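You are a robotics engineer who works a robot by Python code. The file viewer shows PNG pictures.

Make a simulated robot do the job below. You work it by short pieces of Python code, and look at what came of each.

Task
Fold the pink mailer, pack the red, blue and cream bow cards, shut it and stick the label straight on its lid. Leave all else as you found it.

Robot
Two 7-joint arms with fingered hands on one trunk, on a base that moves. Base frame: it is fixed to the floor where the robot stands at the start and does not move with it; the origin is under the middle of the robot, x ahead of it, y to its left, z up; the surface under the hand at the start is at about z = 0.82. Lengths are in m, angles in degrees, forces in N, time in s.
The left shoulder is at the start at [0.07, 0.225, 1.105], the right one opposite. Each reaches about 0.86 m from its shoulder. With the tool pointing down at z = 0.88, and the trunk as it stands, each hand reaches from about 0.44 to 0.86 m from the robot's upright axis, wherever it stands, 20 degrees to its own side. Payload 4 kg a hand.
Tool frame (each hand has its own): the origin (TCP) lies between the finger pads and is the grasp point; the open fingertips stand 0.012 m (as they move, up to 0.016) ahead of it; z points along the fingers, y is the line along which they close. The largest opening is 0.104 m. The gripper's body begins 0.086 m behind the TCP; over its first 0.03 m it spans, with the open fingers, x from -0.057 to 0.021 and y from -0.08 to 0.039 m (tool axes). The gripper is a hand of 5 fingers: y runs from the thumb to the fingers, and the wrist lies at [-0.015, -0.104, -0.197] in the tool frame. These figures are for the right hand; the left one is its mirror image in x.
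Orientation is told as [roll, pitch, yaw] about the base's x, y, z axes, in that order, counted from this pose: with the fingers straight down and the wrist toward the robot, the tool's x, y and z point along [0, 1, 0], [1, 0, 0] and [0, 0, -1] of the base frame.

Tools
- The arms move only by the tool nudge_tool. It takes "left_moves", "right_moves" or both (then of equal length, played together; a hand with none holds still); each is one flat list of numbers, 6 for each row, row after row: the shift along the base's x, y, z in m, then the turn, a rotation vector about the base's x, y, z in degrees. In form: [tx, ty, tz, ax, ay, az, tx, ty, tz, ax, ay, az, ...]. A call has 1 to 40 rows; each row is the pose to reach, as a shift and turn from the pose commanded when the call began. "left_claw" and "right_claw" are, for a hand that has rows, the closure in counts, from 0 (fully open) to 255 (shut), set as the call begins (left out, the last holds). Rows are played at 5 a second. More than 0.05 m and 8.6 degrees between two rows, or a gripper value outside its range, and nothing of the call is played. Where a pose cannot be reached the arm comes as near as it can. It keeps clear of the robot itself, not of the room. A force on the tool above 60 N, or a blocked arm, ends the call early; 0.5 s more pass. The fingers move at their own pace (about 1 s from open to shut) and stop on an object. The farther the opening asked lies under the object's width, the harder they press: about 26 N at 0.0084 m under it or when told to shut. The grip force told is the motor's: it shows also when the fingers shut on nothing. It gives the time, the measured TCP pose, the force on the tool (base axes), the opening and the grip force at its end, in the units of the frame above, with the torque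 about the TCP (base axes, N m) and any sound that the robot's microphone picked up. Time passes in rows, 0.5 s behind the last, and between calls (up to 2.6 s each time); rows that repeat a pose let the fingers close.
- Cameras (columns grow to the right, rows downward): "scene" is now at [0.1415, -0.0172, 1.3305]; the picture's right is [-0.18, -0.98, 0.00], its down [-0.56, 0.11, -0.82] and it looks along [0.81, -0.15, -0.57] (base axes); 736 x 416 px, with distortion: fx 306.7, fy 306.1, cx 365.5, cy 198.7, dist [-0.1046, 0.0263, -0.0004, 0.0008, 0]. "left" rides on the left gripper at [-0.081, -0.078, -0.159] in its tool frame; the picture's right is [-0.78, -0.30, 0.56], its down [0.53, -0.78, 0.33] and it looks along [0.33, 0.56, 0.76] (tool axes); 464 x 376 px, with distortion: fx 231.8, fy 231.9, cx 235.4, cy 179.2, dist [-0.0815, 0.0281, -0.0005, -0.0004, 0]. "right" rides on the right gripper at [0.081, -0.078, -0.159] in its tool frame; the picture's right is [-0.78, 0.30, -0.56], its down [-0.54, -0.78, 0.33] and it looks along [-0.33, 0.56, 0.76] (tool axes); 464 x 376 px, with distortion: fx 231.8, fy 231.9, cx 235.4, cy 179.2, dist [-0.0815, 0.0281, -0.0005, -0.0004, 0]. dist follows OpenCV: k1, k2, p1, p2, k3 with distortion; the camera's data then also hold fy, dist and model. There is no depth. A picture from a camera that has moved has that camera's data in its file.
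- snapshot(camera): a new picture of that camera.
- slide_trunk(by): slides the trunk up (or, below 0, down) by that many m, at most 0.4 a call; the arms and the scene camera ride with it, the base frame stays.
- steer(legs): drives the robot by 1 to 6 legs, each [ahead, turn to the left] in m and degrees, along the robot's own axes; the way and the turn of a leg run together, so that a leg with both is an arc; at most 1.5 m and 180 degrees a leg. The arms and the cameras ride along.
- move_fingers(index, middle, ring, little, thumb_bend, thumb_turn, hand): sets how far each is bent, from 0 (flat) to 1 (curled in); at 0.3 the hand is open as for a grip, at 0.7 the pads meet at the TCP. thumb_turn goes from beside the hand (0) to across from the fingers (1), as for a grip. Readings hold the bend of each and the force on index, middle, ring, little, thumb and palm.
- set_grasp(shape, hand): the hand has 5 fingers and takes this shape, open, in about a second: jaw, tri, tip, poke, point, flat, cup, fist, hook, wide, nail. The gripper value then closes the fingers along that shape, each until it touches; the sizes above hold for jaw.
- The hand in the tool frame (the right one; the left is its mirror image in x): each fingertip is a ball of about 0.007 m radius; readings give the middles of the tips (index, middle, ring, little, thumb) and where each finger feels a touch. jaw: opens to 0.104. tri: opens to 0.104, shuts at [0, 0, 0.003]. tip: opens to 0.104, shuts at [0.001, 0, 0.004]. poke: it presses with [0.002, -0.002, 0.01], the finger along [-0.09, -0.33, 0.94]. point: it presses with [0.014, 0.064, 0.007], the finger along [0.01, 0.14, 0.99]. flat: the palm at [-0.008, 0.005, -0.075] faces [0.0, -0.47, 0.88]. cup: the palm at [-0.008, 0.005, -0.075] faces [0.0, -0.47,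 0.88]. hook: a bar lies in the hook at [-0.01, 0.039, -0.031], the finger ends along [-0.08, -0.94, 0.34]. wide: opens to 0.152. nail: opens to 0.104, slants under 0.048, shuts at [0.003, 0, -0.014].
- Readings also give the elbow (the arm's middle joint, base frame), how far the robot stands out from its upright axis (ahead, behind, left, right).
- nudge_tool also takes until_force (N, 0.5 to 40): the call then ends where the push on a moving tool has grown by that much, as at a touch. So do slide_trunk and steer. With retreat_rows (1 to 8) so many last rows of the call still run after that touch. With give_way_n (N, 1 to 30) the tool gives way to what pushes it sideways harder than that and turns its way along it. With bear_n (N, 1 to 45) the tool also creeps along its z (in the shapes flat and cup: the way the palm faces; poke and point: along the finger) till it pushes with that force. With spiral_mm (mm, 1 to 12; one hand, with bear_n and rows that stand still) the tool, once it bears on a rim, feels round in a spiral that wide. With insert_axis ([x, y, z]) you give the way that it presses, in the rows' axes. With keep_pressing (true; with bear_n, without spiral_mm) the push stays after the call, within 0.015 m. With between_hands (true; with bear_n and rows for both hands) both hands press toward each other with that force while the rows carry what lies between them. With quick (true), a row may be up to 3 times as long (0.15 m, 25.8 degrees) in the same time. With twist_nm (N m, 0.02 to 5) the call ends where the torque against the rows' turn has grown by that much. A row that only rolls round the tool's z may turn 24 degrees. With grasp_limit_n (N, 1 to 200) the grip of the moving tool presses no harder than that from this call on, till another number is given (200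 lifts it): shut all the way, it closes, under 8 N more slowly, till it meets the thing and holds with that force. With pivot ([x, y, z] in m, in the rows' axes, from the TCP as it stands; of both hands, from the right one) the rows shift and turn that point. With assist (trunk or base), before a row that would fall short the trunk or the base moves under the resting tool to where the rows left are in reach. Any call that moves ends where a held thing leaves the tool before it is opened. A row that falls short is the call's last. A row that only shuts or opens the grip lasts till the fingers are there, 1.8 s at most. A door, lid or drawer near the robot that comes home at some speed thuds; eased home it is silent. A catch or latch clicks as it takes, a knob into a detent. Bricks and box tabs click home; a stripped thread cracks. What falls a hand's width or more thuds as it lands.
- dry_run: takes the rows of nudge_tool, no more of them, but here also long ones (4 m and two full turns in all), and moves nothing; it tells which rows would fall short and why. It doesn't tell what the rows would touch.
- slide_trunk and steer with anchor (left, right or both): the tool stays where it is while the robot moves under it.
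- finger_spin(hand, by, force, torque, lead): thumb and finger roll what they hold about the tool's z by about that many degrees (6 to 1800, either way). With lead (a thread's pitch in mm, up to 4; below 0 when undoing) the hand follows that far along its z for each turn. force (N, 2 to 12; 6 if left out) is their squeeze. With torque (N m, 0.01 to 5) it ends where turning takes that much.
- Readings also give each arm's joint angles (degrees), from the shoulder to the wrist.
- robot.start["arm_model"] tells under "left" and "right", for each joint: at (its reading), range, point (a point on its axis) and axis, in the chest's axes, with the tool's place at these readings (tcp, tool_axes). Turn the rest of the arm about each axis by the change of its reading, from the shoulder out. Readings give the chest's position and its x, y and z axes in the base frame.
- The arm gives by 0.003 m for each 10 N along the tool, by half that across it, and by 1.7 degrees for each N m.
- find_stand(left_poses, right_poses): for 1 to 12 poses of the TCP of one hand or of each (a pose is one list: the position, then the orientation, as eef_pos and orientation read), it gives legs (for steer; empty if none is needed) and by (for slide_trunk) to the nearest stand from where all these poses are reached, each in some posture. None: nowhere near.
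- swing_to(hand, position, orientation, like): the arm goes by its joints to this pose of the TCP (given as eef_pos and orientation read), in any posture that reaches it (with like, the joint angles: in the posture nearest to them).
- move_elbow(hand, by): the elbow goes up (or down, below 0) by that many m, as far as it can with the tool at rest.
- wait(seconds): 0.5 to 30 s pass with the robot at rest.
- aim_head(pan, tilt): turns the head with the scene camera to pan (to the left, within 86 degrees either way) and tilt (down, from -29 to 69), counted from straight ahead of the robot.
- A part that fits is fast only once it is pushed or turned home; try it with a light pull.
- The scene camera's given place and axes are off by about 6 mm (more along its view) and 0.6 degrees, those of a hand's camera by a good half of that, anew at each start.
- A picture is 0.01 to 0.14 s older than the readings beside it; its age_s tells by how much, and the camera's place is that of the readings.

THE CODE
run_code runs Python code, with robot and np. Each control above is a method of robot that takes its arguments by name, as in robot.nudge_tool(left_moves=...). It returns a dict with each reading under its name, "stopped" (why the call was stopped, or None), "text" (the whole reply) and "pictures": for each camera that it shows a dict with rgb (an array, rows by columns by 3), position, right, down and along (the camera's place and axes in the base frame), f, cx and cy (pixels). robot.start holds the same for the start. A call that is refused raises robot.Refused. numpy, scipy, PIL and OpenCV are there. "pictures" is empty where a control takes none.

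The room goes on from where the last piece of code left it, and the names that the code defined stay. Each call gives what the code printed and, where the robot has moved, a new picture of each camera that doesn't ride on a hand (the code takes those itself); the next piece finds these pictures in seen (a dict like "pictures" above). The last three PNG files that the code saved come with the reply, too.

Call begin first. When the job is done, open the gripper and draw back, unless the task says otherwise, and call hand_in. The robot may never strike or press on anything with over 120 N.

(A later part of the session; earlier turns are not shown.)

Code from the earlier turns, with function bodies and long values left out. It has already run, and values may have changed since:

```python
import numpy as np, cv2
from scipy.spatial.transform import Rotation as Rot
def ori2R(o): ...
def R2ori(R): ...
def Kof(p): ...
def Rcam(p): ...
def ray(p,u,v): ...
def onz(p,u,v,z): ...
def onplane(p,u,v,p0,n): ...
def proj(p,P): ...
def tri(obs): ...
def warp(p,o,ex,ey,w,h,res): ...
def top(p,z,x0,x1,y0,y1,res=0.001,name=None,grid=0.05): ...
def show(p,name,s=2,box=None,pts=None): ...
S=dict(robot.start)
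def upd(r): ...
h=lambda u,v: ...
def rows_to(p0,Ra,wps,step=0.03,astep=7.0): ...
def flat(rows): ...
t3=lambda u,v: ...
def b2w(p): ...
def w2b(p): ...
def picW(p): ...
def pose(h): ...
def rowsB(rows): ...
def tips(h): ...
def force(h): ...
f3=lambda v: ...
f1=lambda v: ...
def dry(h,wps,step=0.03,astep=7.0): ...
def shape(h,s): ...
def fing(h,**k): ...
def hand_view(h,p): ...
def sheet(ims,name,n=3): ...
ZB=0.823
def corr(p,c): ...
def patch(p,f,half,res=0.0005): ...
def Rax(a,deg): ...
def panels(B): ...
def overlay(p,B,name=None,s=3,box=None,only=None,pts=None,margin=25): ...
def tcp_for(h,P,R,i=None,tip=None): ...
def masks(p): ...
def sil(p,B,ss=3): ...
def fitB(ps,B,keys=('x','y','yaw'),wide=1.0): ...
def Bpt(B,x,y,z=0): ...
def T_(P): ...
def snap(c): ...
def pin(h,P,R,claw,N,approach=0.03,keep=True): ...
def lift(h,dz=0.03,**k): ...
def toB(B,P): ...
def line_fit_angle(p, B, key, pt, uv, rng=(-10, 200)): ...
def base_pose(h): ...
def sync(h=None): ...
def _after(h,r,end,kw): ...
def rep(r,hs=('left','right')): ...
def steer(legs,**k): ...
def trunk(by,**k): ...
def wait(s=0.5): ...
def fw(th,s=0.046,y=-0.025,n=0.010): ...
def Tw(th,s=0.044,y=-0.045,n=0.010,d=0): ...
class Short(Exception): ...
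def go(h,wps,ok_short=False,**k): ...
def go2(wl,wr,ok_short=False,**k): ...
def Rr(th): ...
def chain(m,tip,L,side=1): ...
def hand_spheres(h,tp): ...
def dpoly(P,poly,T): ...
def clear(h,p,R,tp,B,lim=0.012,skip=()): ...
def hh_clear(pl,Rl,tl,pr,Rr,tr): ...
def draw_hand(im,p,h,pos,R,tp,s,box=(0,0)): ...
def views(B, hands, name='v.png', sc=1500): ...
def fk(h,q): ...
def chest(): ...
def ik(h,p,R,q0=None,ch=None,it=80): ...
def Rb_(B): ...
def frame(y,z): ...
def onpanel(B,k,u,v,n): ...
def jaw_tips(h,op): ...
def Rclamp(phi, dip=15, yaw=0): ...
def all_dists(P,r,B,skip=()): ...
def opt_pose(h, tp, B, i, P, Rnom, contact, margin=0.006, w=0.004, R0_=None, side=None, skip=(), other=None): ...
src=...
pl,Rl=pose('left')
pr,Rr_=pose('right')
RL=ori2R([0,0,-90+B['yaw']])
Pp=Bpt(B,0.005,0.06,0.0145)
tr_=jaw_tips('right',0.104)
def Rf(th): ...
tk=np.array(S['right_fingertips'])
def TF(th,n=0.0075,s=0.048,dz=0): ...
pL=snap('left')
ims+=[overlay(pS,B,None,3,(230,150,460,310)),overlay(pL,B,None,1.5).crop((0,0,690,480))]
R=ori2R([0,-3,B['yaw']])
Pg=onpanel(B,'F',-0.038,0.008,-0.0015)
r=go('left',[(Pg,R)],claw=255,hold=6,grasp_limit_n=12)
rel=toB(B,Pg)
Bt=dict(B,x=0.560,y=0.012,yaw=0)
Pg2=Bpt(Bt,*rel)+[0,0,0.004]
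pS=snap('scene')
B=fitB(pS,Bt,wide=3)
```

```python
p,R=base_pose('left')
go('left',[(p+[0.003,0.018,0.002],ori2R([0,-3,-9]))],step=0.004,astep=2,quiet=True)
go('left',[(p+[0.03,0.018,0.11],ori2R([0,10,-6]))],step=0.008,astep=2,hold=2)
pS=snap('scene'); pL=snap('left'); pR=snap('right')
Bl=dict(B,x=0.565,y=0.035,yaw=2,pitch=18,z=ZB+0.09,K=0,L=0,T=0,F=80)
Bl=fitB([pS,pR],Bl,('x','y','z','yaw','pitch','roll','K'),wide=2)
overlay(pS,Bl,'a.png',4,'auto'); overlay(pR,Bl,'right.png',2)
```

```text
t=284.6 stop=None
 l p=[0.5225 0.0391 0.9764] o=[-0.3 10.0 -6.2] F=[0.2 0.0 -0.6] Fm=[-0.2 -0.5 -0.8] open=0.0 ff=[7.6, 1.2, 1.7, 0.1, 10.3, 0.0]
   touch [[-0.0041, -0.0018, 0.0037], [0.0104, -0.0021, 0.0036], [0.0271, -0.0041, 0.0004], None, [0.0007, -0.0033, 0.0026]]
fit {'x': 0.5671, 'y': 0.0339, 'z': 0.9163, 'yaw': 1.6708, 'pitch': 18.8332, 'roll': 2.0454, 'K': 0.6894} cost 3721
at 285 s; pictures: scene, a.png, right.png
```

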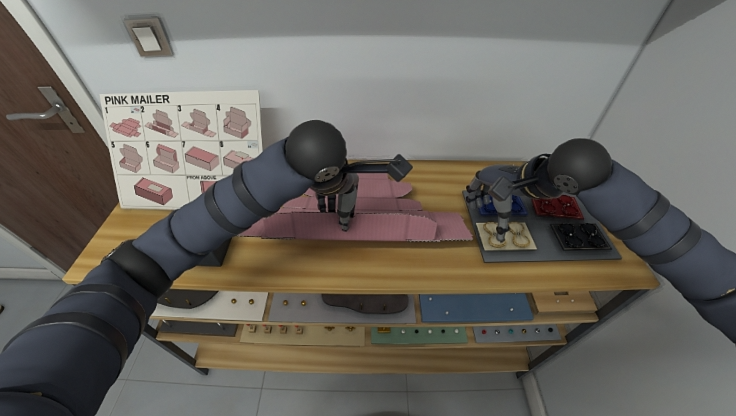

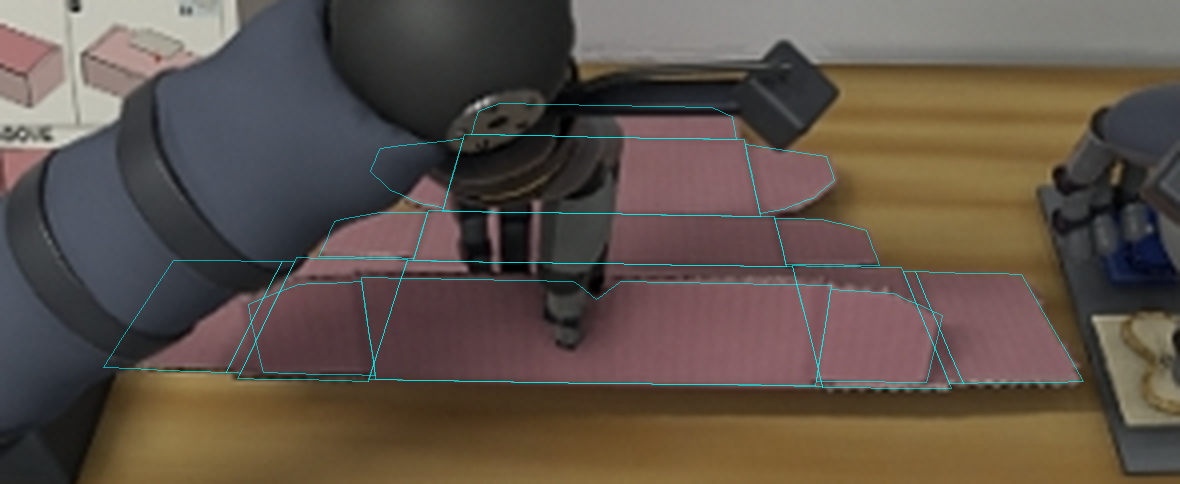

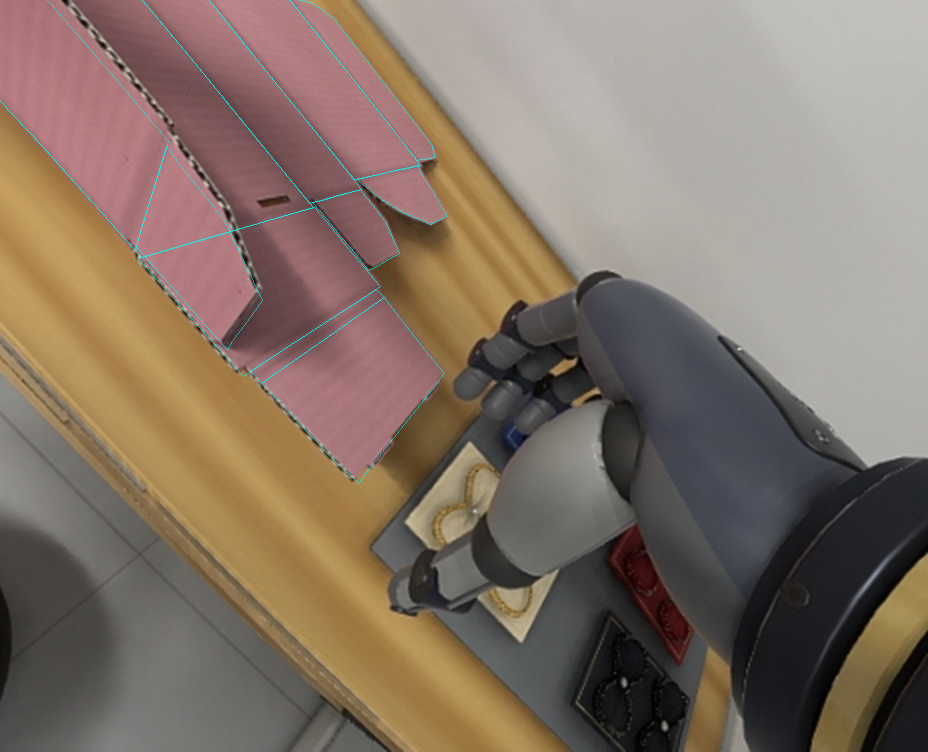

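```python
Bp=dict(x=0.560,y=0.033,yaw=1.5,F=79)
HK={};q=None
for K,phi in [(22,20),(30,32),(45,50),(60,60),(75,70),(88,77),(105,85),(122,95)]:
    b=dict(Bp,K=K,L=min(10,K/3))
    P=onpanel(b,'L',0.04,-0.088,-0.0105)
    p,R,dev=opt_pose('right',tk,b,1,P,Rclamp(phi,10,1.5),('L','Wr'),side=(('L','Wr','K','EKr'),-1))
    q,e,el=ik('right',p,R,q); print(K,round(dev),f3(p),f1(R2ori(R)),f1(q),round(e,4),clear('right',p,R,tk,b)); HK[K]=(p,R)
def lifted(pitch):
    xt=0.567+0.295*np.cos(np.radians(18.8)); return dict(Bl,pitch=pitch,roll=0,K=0,x=xt-0.295*np.cos(np.radians(pitch)),z=ZB+0.295*np.sin(np.radians(pitch)))
for pt in (19,25,30):
    for dy in (0,-0.03,-0.06,-0.09):
        print(pt,dy,clear('right',HK[22][0]+[0,dy,0],HK[22][1],tk,lifted(pt)))
views(lifted(28),[('right',*HK[22],tk)]);
```

```text
22 19 [0.7136 -0.0529 0.8857] [79.2 57.9 5.5] [60.7 9.1 -30.2 23.0 85.8 -74.6 49.2] 0.0 {'K': ('little_tip', 10), 'L': ('index_tip', -2), 'EKr': ('little_tip', 11), 'Wr': ('ring_tip', 0), 'table': ('ring', 8)}
30 18 [0.7041 -0.0572 0.8993] [91.5 50.2 14.7] [52.8 12.3 -24.7 34.6 90.8 -72.8 46.1] 0.0 {'K': ('little_tip', 8), 'L': ('index_tip', -1), 'EKr': ('little_tip', 9), 'Wr': ('ring_tip', 0)}
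45 16 [0.6815 -0.0580 0.9180] [87.8 35.4 12.2] [42.4 16.7 -22.2 55.4 91.4 -66.1 42.1] 0.0 {'K': ('little_tip', 8), 'L': ('index_tip', -1), 'EKr': ('little_tip', 9), 'Wr': ('ring_tip', 0)}
60 17 [0.6558 -0.0592 0.9310] [84.1 22.5 13.1] [36.5 18.5 -19.4 65.7 92.4 -63.8 32.6] 0.0 {'K': ('little_tip', 8), 'L': ('index_tip', -1), 'EKr': ('little_tip', 9), 'Wr': ('ring_tip', 0)}
75 18 [0.6272 -0.0600 0.9369] [80.0 9.3 13.0] [29.4 19.3 -16.1 75.9 92.6 -60.5 22.1] 0.0 {'K': ('little_tip', 9), 'L': ('ring_tip', -1), 'EKr': ('little_tip', 10), 'Wr': ('ring_tip', 0)}
88 21 [0.6017 -0.0607 0.9361] [76.4 -1.7 13.6] [23.4 19.0 -12.9 82.6 93.5 -58.6 10.9] 0.0 {'K': ('little_tip', 9), 'L': ('ring_tip', -1), 'EKr': ('little_tip', 10), 'Wr': ('ring_tip', -1)}
105 26 [0.5698 -0.0618 0.9272] [71.2 -14.7 15.5] [16.4 17.9 -9.3 88.6 95.6 -57.8 -5.0] 0.0 {'K': ('little_tip', 9), 'L': ('ring_tip', -1), 'EKr': ('little_tip', 10), 'Wr': ('ring_tip', -1)}
122 29 [0.5418 -0.0639 0.9141] [58.5 -17.8 22.8] [14.8 23.2 -13.0 95.5 91.2 -57.6 -7.7] 0.0 {'F': ('thumb_tip', 7), 'K': ('little_tip', 11), 'L': ('ring_tip', -2), 'EFr': ('thumb_tip', 6), 'EKr': ('little_tip', 11), 'Wr': ('ring_tip', -3)}
19 0 {'L': ('index', -7), 'Wr': ('index', -7), 'table': ('ring', 8)}
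19 -0.03 {'L': ('index_tip', 10), 'Wr': ('index', -7), 'table': ('ring', 8)}
19 -0.06 {'Wr': ('index', -6), 'table': ('ring', 8)}
19 -0.09 {'table': ('ring', 8)}
25 0 {'L': ('index', -2), 'Wr': ('index', -10), 'table': ('ring', 8)}
25 -0.03 {'L': ('index_tip', 11), 'Wr': ('index', -5), 'table': ('ring', 8)}
25 -0.06 {'Wr': ('index', 0), 'table': ('ring', 8)}
25 -0.09 {'table': ('ring', 8)}
30 0 {'K': ('thumb_tip', 7), 'L': ('index', 9), 'EKr': ('thumb', 9), 'Wr': ('index', -4), 'table': ('ring', 8)}
30 -0.03 {'EKr': ('thumb_tip', 6), 'Wr': ('index', 4), 'table': ('ring', 8)}
30 -0.06 {'EKr': ('thumb_tip', 6), 'Wr': ('index', 10), 'table': ('ring', 8)}
30 -0.09 {'table': ('ring', 8)}
at 285 s; pictures: v.png
```

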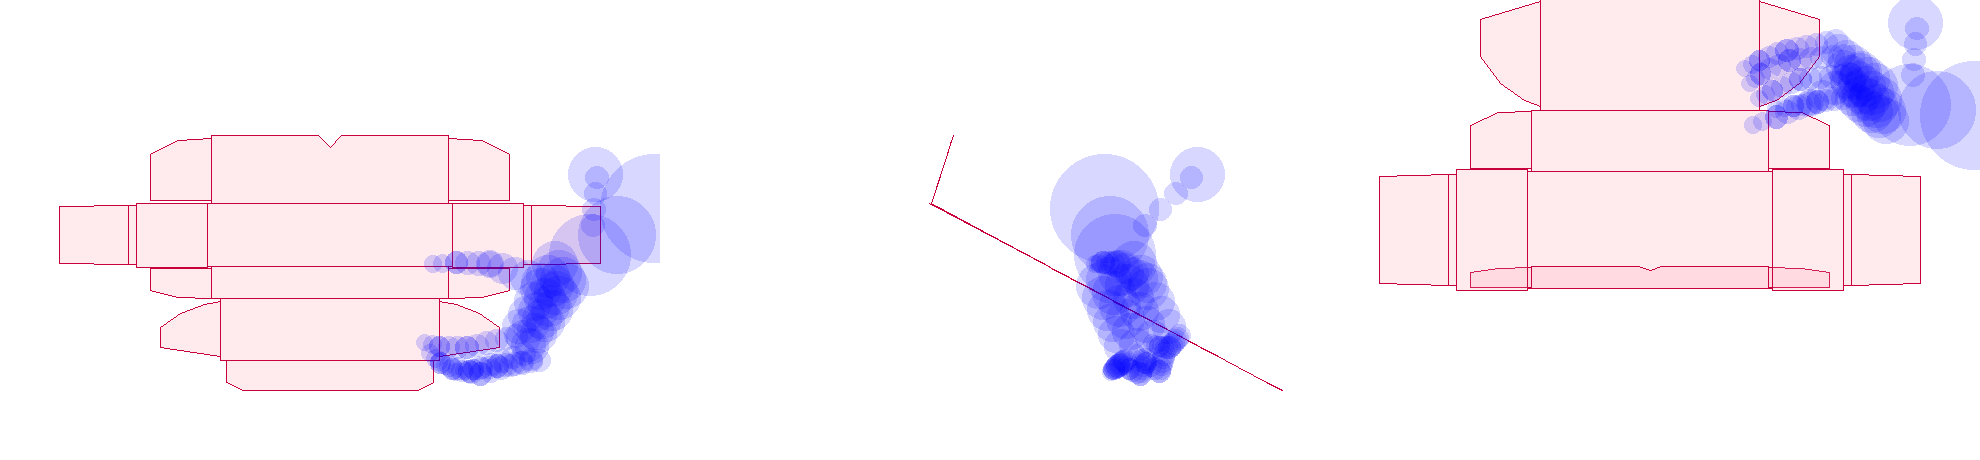

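```python
def path_check(h,wps,tp,Bx,lim=0.006,other=True,step=0.02):
    p0,Ra=base_pose(h); worst={}
    for i,r in enumerate(rows_to(p0,Ra,wps,step,6)):
        p=p0+r[:3]; R=Rot.from_rotvec(r[3:],degrees=True).as_matrix()@Ra
        c=clear(h,p,R,tp,Bx,lim)
        if other:
            o='left' if h=='right' else 'right'
            a=(p,R,tp); b_=(*pose(o),S[o+'_fingertips']); x=hh_clear(*a,*b_) if h=='left' else hh_clear(*b_,*a)
            if x[2]<20: c['hand']=(x[0]+'/'+x[1],x[2])
        for k,v in c.items():
            if k not in worst or v[1]<worst[k][1]: worst[k]=(*v,i)
    return worst
go('right',[([0.55,-0.30,1.02],ori2R([20,10,20]))],quiet=True)
steer([[0.04,0]],anchor='left'); rep(S,('left',))
pa=HK[22][0]+[-0.005,-0.095,0]; Ra_=HK[22][1]
wp=[(pa+[0,-0.03,0.12],Ra_),(pa+[0,0,0.005],Ra_)]
print(path_check('right',wp,tk,lifted(19)),dry('right',wp))
print(clear('right',*wp[-1],tk,lifted(31)))
```

```text
robot [0.0656 0.0007] 1.3 None
t=287.5 stop=None
 l p=[0.5202 0.0394 0.9755] o=[-0.2 10.0 -6.0] F=[0.0 0.0 -0.4] Fm=[-0.2 -0.5 -0.8] open=0.0 ff=[7.4, 0.9, 1.5, 0.2, 10.0, 0.1]
   touch [[-0.0059, -0.0001, 0.0037], [0.0104, -0.0019, 0.0038], [0.0268, -0.0033, -0.0006], None, [0.0017, -0.0039, 0.0031]]
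  right hand out of reach, approached as far as the arm can: row 9 (row 9: joint 4 at its end (1 is at the shoulder); short by 0.028 m and 3.0 degrees)
  left hand out of reach, approached as far as the arm can: row 1 (row 1: the arm is stretched; short by 0.017 m and 0.0 degrees)
{} every row is in reach
{'mat': ('little', 11)}
at 288 s; pictures: scene
```

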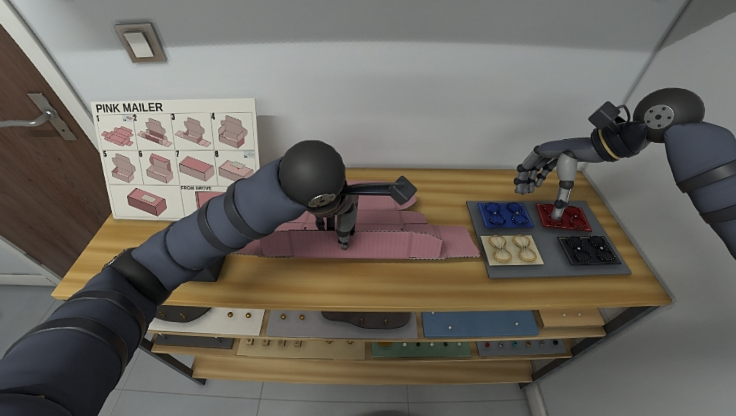

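```python
def upd(r):
    S.clear(); S.update({k:v for k,v in r.items() if k!='pictures'}); return r
wait(0.5)
p,R=base_pose('left')
b19=lifted(18.8); b30=lifted(30.5)
d=onpanel(b30,'F',-0.038,0.008,0)-onpanel(b19,'F',-0.038,0.008,0); print(d)
wl=[(p+d-[0.003,0,0],ori2R([0,18,-6]))]; print(dry('left',wl))
go('left',wl,step=0.008,astep=2,hold=1)
pa=HK[22][0]+[-0.005,-0.083,0.004]
wp=[(pa+[0,-0.03,0.12],Ra_),(pa,Ra_)]
print(path_check('right',wp,tk,b30))
go('right',wp,step=0.02)
pS=snap('scene'); pR=snap('right'); Bl=fitB([pS,pR],b30,('x','y','z','yaw','pitch','roll'))
im=overlay(pS,Bl,None,4,(230,130,560,290)); draw_hand(im,pS,'right',*pose('right'),tk,4,(230,130)); im.save('a.png'); overlay(pR,Bl,'right.png',2)
for dy in (0.02,0.04,0.06): print(clear('right',pa+[0,dy,0],Ra_,tk,Bl))
```

```text
[0.03760321 0.00036526 0.06366444]
every row is in reach
t=290.4 stop=None
 l p=[0.5555 0.0402 1.0385] o=[-0.0 17.7 -5.9] F=[-0.0 0.1 -0.7] open=0.0 ff=[7.8, 1.0, 1.2, 0.3, 10.0, 0.1]
   touch [[-0.0062, -0.0003, 0.0029], [0.0115, -0.0021, 0.0041], [0.0275, -0.0037, 0.0003], [0.042, -0.0039, -0.0125], [0.0006, -0.0041, 0.0038]]
{}
t=294.8 stop=None
 r p=[0.7076 -0.1347 0.8914] o=[78.6 58.0 5.1] F=[-0.4 0.7 -1.4] open=0.0712 ff=[0.0, 0.0, 0.0, 0.1, 0.1, 0.1]
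fit {'x': 0.5886, 'y': 0.0357, 'z': 0.9717, 'yaw': 0.4214, 'pitch': 30.5862, 'roll': 1.112} cost 2542
{'Wr': ('index', 4)}
{'EKr': ('thumb_tip', 12), 'Wr': ('index', 0)}
{'L': ('index_tip', 8), 'EKr': ('thumb_tip', 12), 'Wr': ('index', -6)}
at 295 s; pictures: scene, a.png, right.png
```

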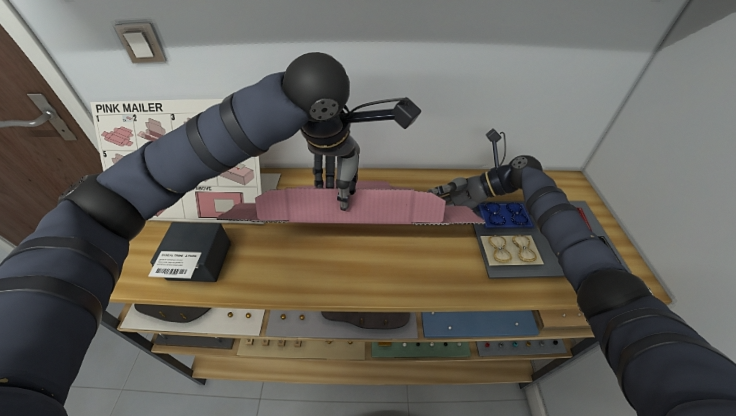

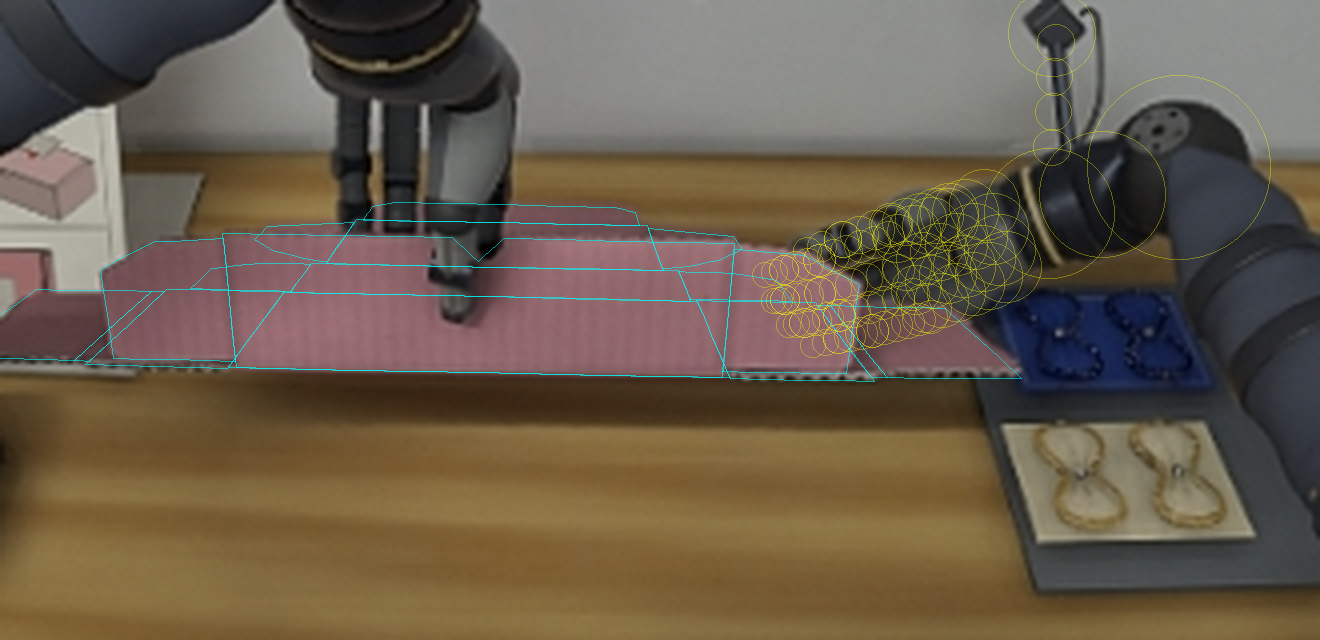

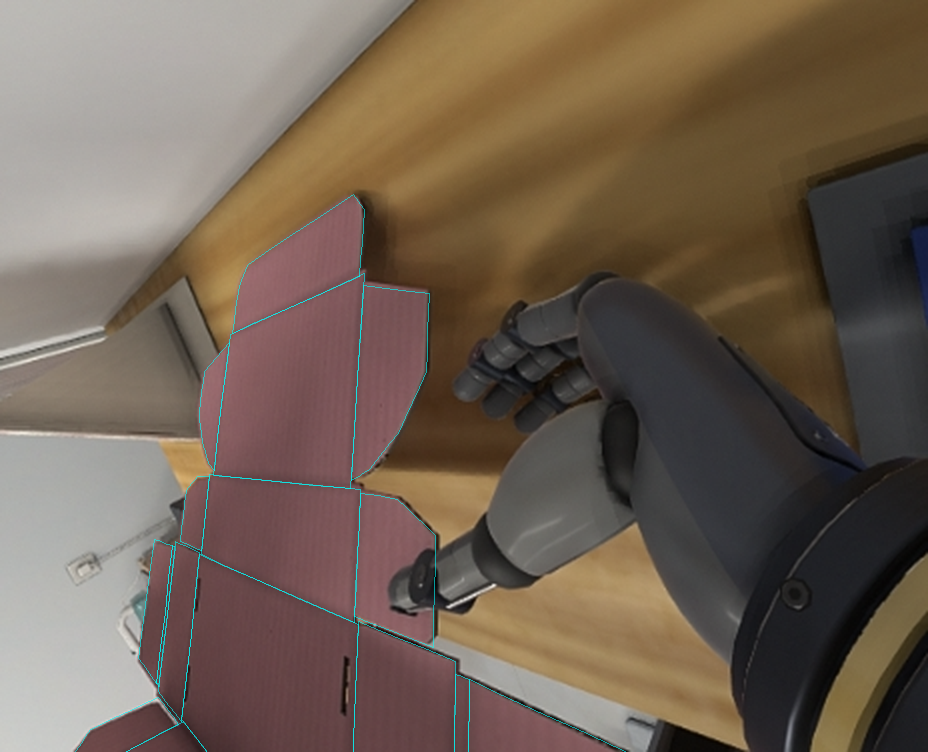

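```python
print(b2w(S['right_elbow']))
pb=pa+[-0.012,0.06,-0.003]; print(clear('right',pb,Ra_,tk,Bl))
go('right',[(pa+[-0.012,0,-0.003],Ra_),(pb,Ra_)],step=0.008)
pl,Rl=base_pose('left')
pr_end=HK[22][0]+[0,0.005,0]
go2([([0.530,0.040,0.985],ori2R([0,10,-5])),([0.512,0.039,0.94],ori2R([0,2,-4]))],[(pb+[0.006,0.014,0],Ra_),(pr_end,Ra_)],step=0.008,astep=2.5)
ims=[overlay(snap('scene'),Bl,None,2.2,(210,130,560,310),only=[]),overlay(snap('right'),Bl,None,1.05,only=[])]
go('left',[([0.499,0.039,0.90],ori2R([0,-8,-3])),([0.491,0.039,0.862],ori2R([0,-15,-2]))],step=0.006,astep=2,hold=2)
pS=snap('scene'); pR=snap('right')
Bl=dict(Bp,z=ZB+0.012,pitch=-11,roll=0,K=0,L=0); Bl=fitB([pS,pR],Bl,('x','y','z','yaw','pitch','roll','K'),wide=1.5)
sheet(ims,'b.png',2); overlay(pS,Bl,'a.png',4,(230,130,560,310)); overlay(pR,Bl,'right.png',2)
```

```text
[ 0.38143291 -0.35215364  1.016     ]
{'K': ('thumb_tip', 6), 'EKr': ('thumb_tip', 3), 'Wr': ('index', 3), 'table': ('ring', 9)}
t=297.1 stop=None
 r p=[0.6957 -0.0764 0.8872] o=[79.6 57.8 5.6] F=[0.5 -0.1 0.5] open=0.0712 ff=[0.0, 0.0, 0.0, 0.0, 0.0, 0.0]
t=300.6 stop=None
 l p=[0.5112 0.0397 0.9391] o=[0.0 2.0 -4.1] F=[-0.2 -0.2 -0.2] open=0.0 ff=[8.4, 0.5, 0.2, 0.1, 8.8, 0.0]
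   touch [[-0.0072, 0.0001, 0.0036], [0.0102, -0.0026, 0.0046], None, None, [0.0009, -0.0052, 0.0036]]
 r p=[0.7141 -0.0466 0.8859] o=[79.5 57.9 5.8] F=[-0.2 -1.2 -0.2] open=0.0757 ff=[0.4, 0.0, 0.0, 0.0, 0.0, 0.0]
   touch [[0.0143, 0.0283, -0.0591], None, None, None, None]
t=304.5 stop=None
 l p=[0.4913 0.0389 0.8616] o=[-0.2 -14.9 -2.4] F=[-0.2 -0.7 1.3] Fm=[0.2 -0.3 1.2] open=0.0 ff=[6.2, 1.3, 2.2, 0.0, 9.8, 0.1]
   touch [[-0.0072, -0.0013, 0.0042], [0.0101, -0.0031, 0.004], [0.0268, -0.0047, -0.0009], None, [0.0015, -0.0054, 0.0028]]
fit {'x': 0.5582, 'y': 0.0338, 'z': 0.8356, 'yaw': 3.5662, 'pitch': -12.6758, 'roll': 0.5636, 'K': 0.7706} cost 6240
at 304 s; pictures: scene, b.png, a.png, right.png
```

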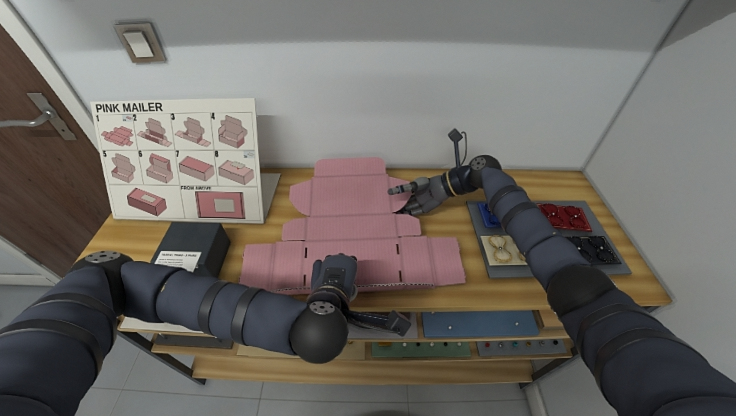

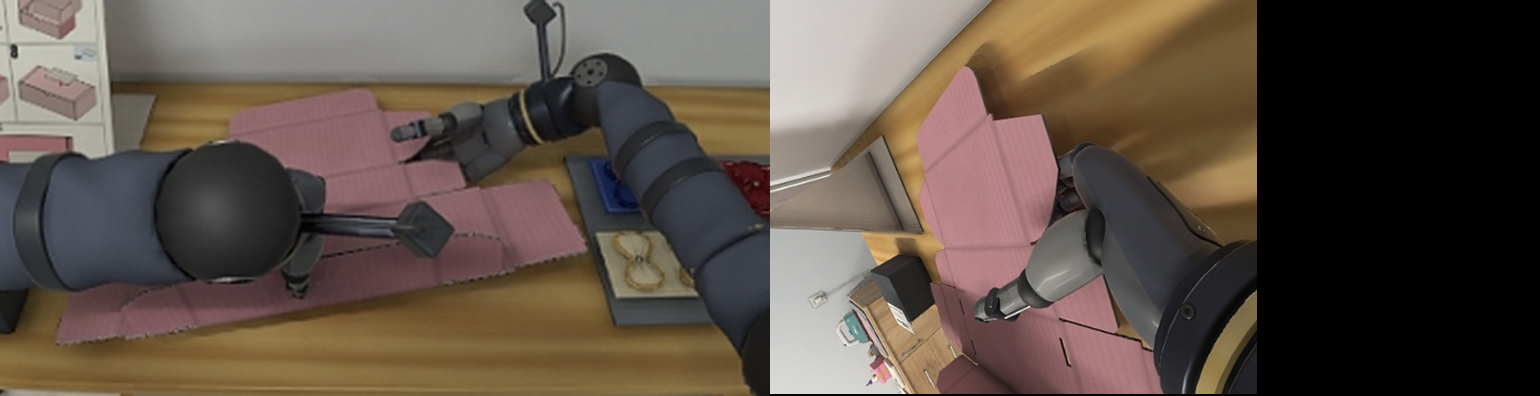

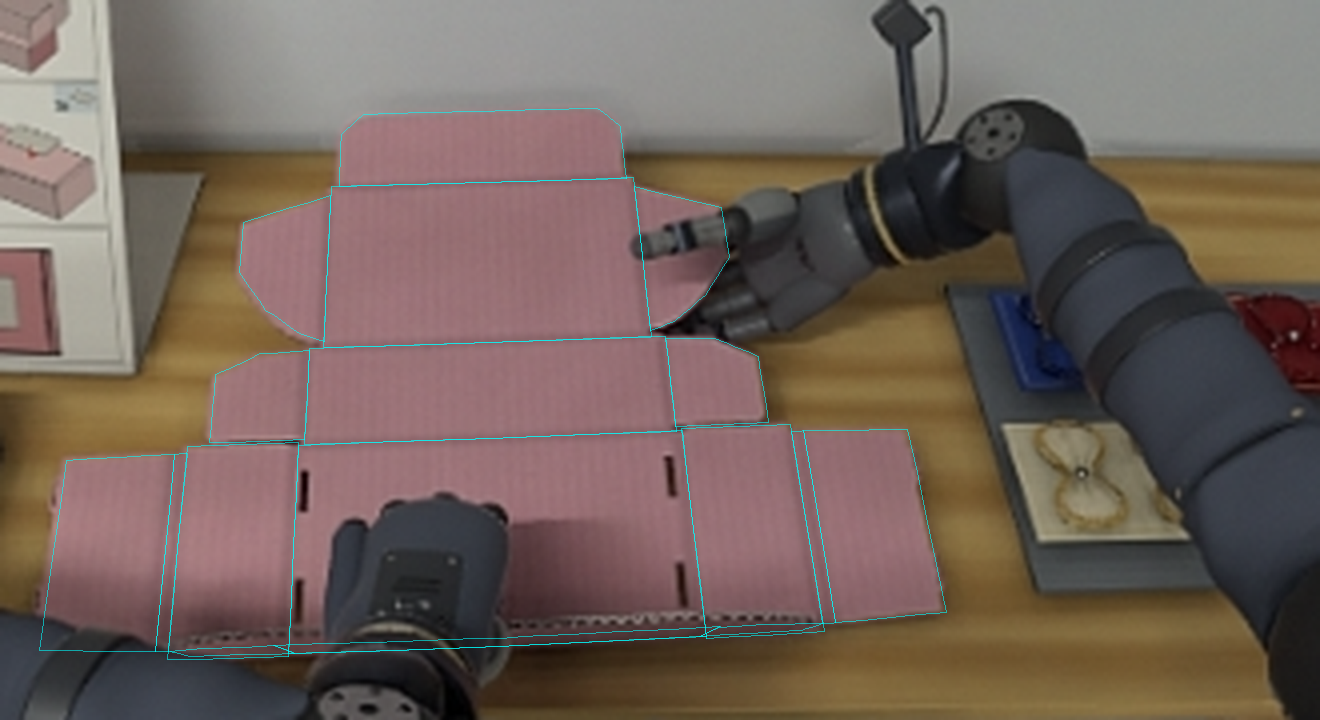

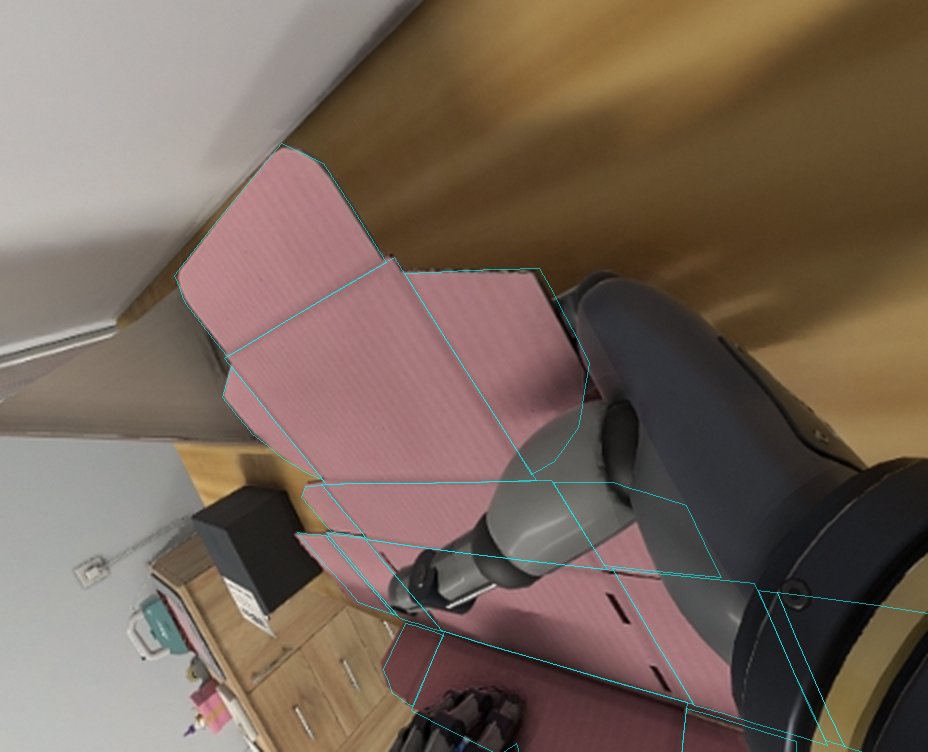

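```python
p,R=base_pose('left')
go('left',[(p,R)],claw=150,hold=4,quiet=True,grasp_limit_n=200)
go('left',[(p+[-0.012,0,0.06],R)],step=0.015,quiet=True)
B=dict(x=0.5595,y=0.034,yaw=3.5,F=79,K=22,L=6)
RL=ori2R([0,0,-88+B['yaw']]); Pp=Bpt(B,-0.018,0.05,0.0145)
tl=jaw_tips('left',0.07)
for K in (70,80,90): print(K,clear('left',Pp,RL,tl,dict(B,K=K,L=10)))
wl=[(Pp+[0,0,0.085],RL),(Pp+[0,0,0.025],RL)]
print(path_check('left',wl,tl,Bl))
go('left',wl,claw=80,quiet=True)
go('left',[(Pp,RL)],step=0.004,quiet=True)
go('left',[(Pp,RL)],hold=8,bear_n=20,keep_pressing=True)
pS=snap('scene'); pR=snap('right'); pL=snap('left'); B=fitB([pS,pR,pL],B,('x','y','yaw','K','L'))
overlay(pS,B,'a.png',4,(230,130,560,310)); overlay(pR,B,'right.png',2); overlay(pL,B,'left.png',2)
```

```text
70 {'base': ('index_tip', 3), 'table': ('index_tip', 6)}
80 {'base': ('index_tip', 3), 'table': ('index_tip', 6)}
90 {'base': ('index_tip', 3), 'L': ('palm', 11), 'Wl': ('palm', 11), 'table': ('index_tip', 6)}
{}
t=316.3 stop=None
 l p=[0.5412 0.0807 0.8336] o=[0.4 -0.4 -84.2] F=[-1.8 2.6 20.3] Fm=[-0.6 2.4 16.2] open=0.0691 ff=[0.6, 9.2, 0.0, 0.0, 10.2, 0.0]
   touch [[-0.0092, 0.046, 0.0111], [0.0088, 0.0425, 0.0108], None, None, [-0.0041, -0.0492, 0.0112]]
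fit {'x': 0.5549, 'y': 0.0377, 'yaw': 2.1914, 'K': 20.4404, 'L': 6.7237} cost 6743
at 316 s; pictures: scene, a.png, right.png, left.png
```

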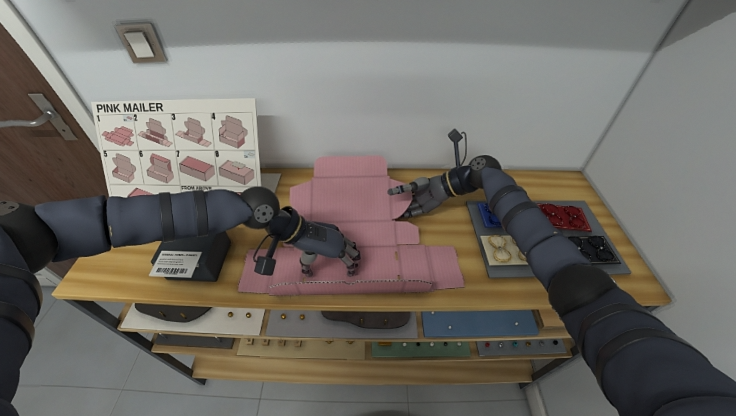

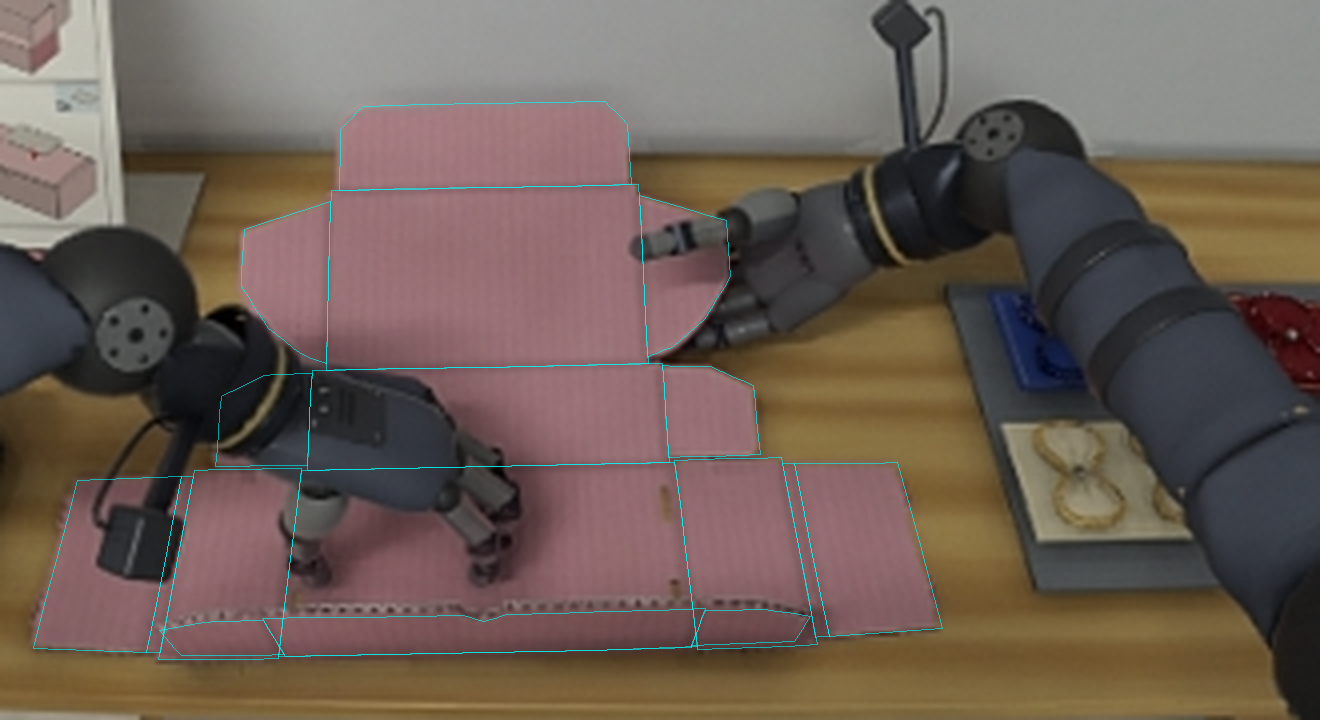

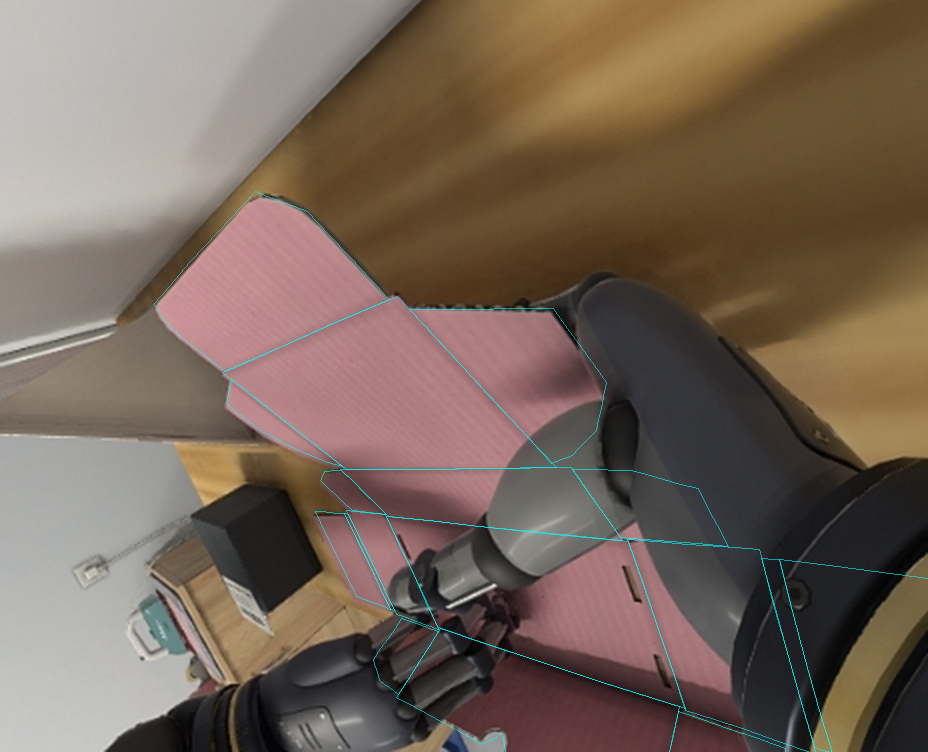

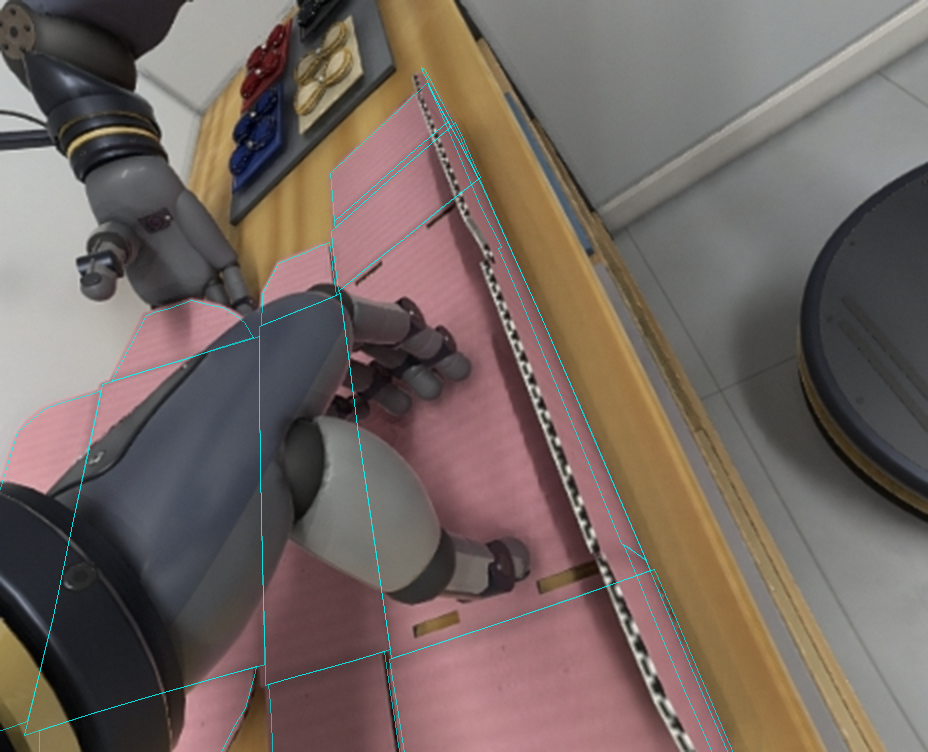

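```python
B['F']=84
def Kpose(K,L=None):
    phi=np.interp(K,[22,30,45,60,75,88,105,122,135],[20,32,50,60,70,77,85,92,92])
    b=dict(B,K=K,L=min(10,K/3) if L is None else L); P=onpanel(b,'L',0.04,-0.088,-0.0105)
    p,R,dev=opt_pose('right',tk,b,1,P,Rclamp(phi,10,B['yaw']),('L','Wr'),side=(('L','Wr','K','EKr'),-1)); return p,R
wp=[Kpose(K) for K in (30,45,60,75,88)]
print(dry('right',wp)); print([hh_clear(*pose('left'),S['left_fingertips'],*w,tk) for w in wp])
go('right',wp[:3],step=0.008,astep=4,hold=3)
pS=snap('scene'); pR=snap('right'); b=fitB([pS,pR],dict(B,K=60,L=10),('K','L'))
go('right',wp[3:],step=0.008,astep=4,hold=3)
pS=snap('scene'); pR=snap('right'); pL=snap('left'); B=fitB([pS,pR,pL],dict(B,K=88,L=10),('K','L'))
overlay(pS,B,'a.png',4,(230,110,560,310)); overlay(pR,B,'right.png',2); overlay(pL,B,'left.png',2)
```

```text
every row is in reach
[('ring', 'thumb_tip', 126), ('ring', 'thumb_tip', 112), ('middle', 'thumb_tip', 105), ('middle', 'thumb_tip', 97), ('ring', 'middle_tip', 90)]
t=320.1 stop=None
 r p=[0.6514 -0.0523 0.9320] o=[84.1 22.4 13.9] F=[2.0 1.1 -1.3] Fm=[2.4 -0.2 -0.4] open=0.0712 ff=[0.1, 2.4, 0.0, 0.1, 0.0, 0.0]
   touch [None, [-0.0111, 0.0192, 0.0048], None, None, None]
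fit {'K': 64.2175, 'L': 2.5478} cost 4683
t=322.8 stop=None
 r p=[0.5964 -0.0548 0.9355] o=[76.7 -1.7 14.3] F=[1.5 -0.6 -0.5] Fm=[1.9 0.2 -0.3] open=0.0675 ff=[1.2, 0.0, 0.0, 0.0, 0.0, 0.0]
   touch [[0.0081, 0.0171, 0.0066], None, None, None, None]
fit {'K': 91.9181, 'L': 3.4518} cost 7210
at 323 s; pictures: scene, a.png, right.png, left.png
```

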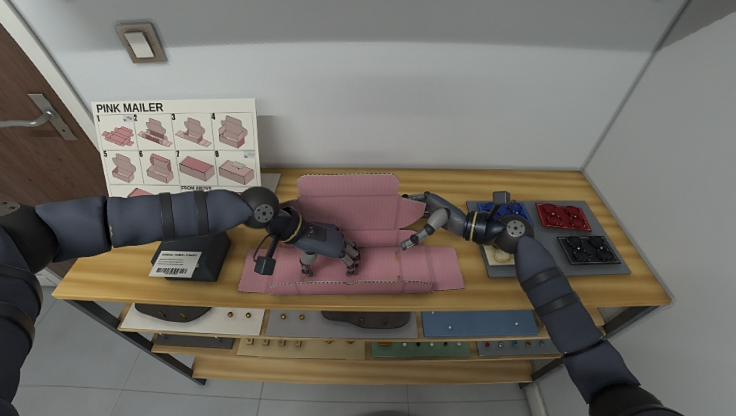

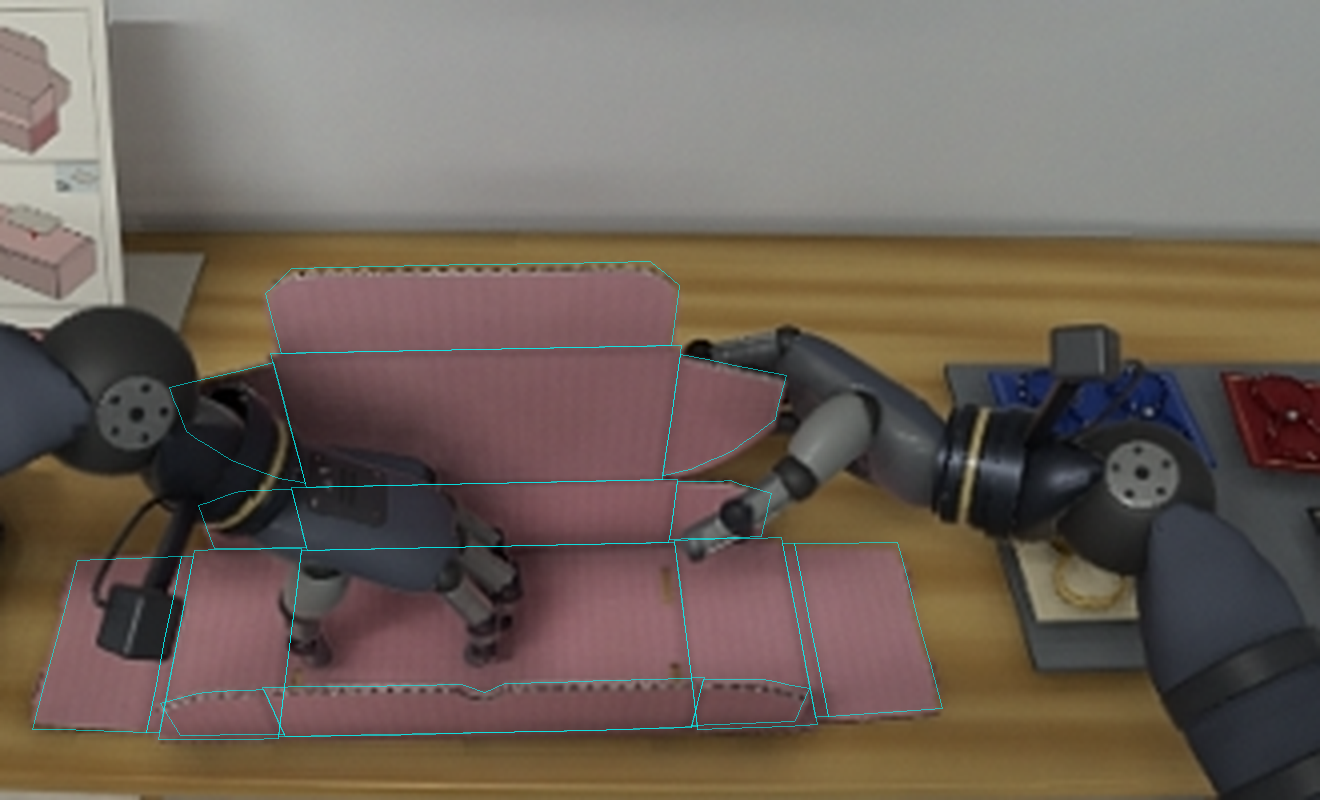

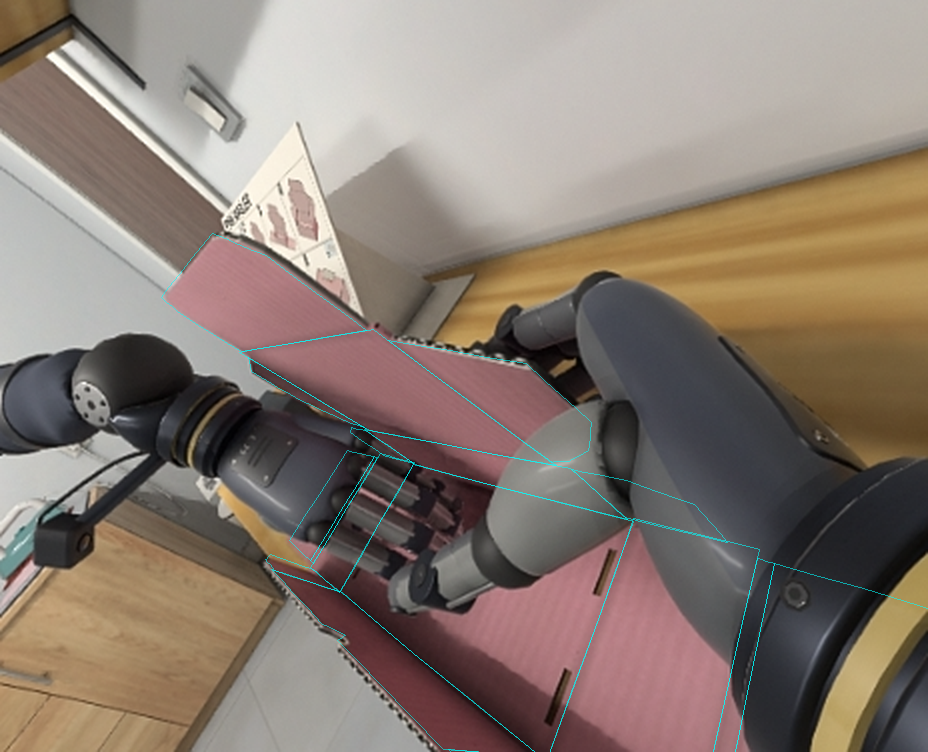

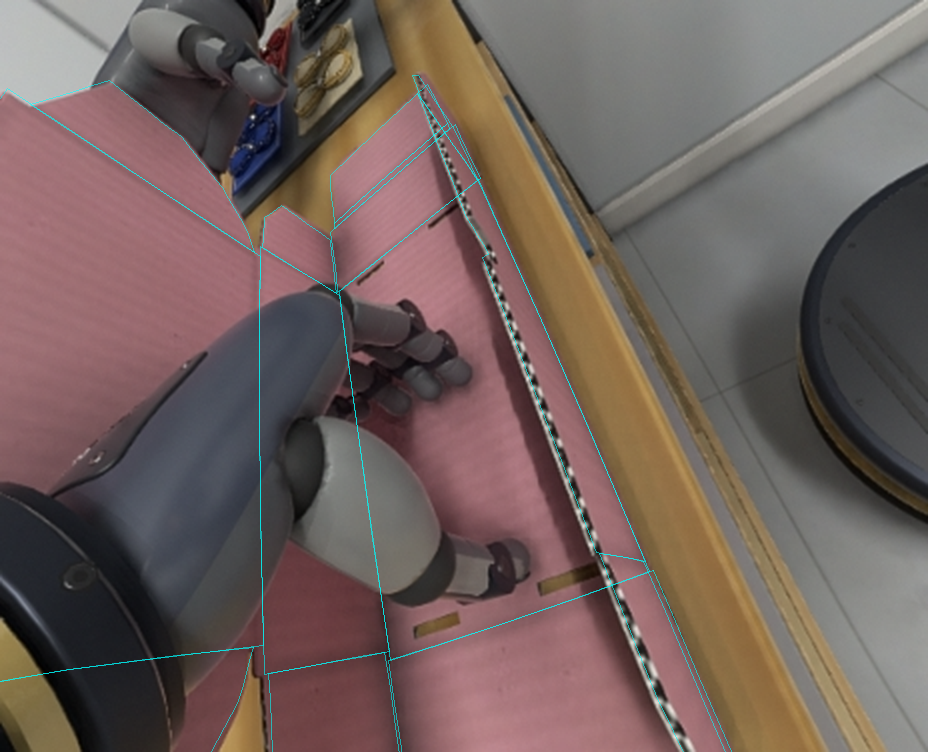

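```python
go('right',[Kpose(K,3) for K in (75,60,48)],step=0.01,astep=5,hold=3)
pS=snap('scene'); pR=snap('right'); B=fitB([pS,pR],dict(B,K=60,L=0),('K','L'))
overlay(pR,B,'right.png',2)
for yw,x,y,op in [(-45,-0.015,0.20,0.06),(-30,-0.01,0.2,0.07),(-60,-0.02,0.19,0.07),(-75,-0.03,0.175,0.09),(-15,0,0.2,0.08)]:
    R=ori2R([0,0,yw+B['yaw']]); Pp=Bpt(B,x,y,0.0145); tl=jaw_tips('left',op)
    print(yw,np.round(toB(B,Pp+tl@R.T)[[0,1,4],:2],3).tolist(),[clear('left',Pp,R,tl,dict(B,K=K,L=4),skip=('table','base','Sl','Il','Gl')) for K in(110,125)])
```

```text
t=326.6 stop=None
 r p=[0.6749 -0.0492 0.9171] o=[88.6 34.1 11.1] F=[-0.0 -0.5 0.0] Fm=[-0.1 0.0 -0.4] open=0.071 ff=[0.0, 0.0, 0.0, 0.1, 0.1, 0.0]
fit {'K': 55.0379, 'L': -2.2748} cost 4654
-45 [[0.007, 0.17], [0.019, 0.182], [-0.041, 0.226]] [{'EKl': ('middle', 5)}, {'EKl': ('middle', 2), 'Wl': ('index', 11)}]
-30 [[0.023, 0.174], [0.032, 0.189], [-0.046, 0.221]] [{'EKl': ('index', 11)}, {'EKl': ('index', 5)}]
-60 [[-0.004, 0.151], [0.011, 0.159], [-0.041, 0.226]] [{'EKl': ('ring', 5), 'Wl': ('middle', 7)}, {'EKl': ('ring', -4), 'Wl': ('index', -4)}]
-75 [[-0.022, 0.123], [-0.006, 0.128], [-0.043, 0.225]] [{'EKl': ('little', 7), 'Wl': ('ring', 2)}, {'EKl': ('little', -6), 'Wl': ('middle', -9)}]
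-15 [[0.044, 0.182], [0.048, 0.198], [-0.045, 0.212]] [{'EKl': ('index', 11)}, {}]
at 327 s; pictures: scene, right.png
```

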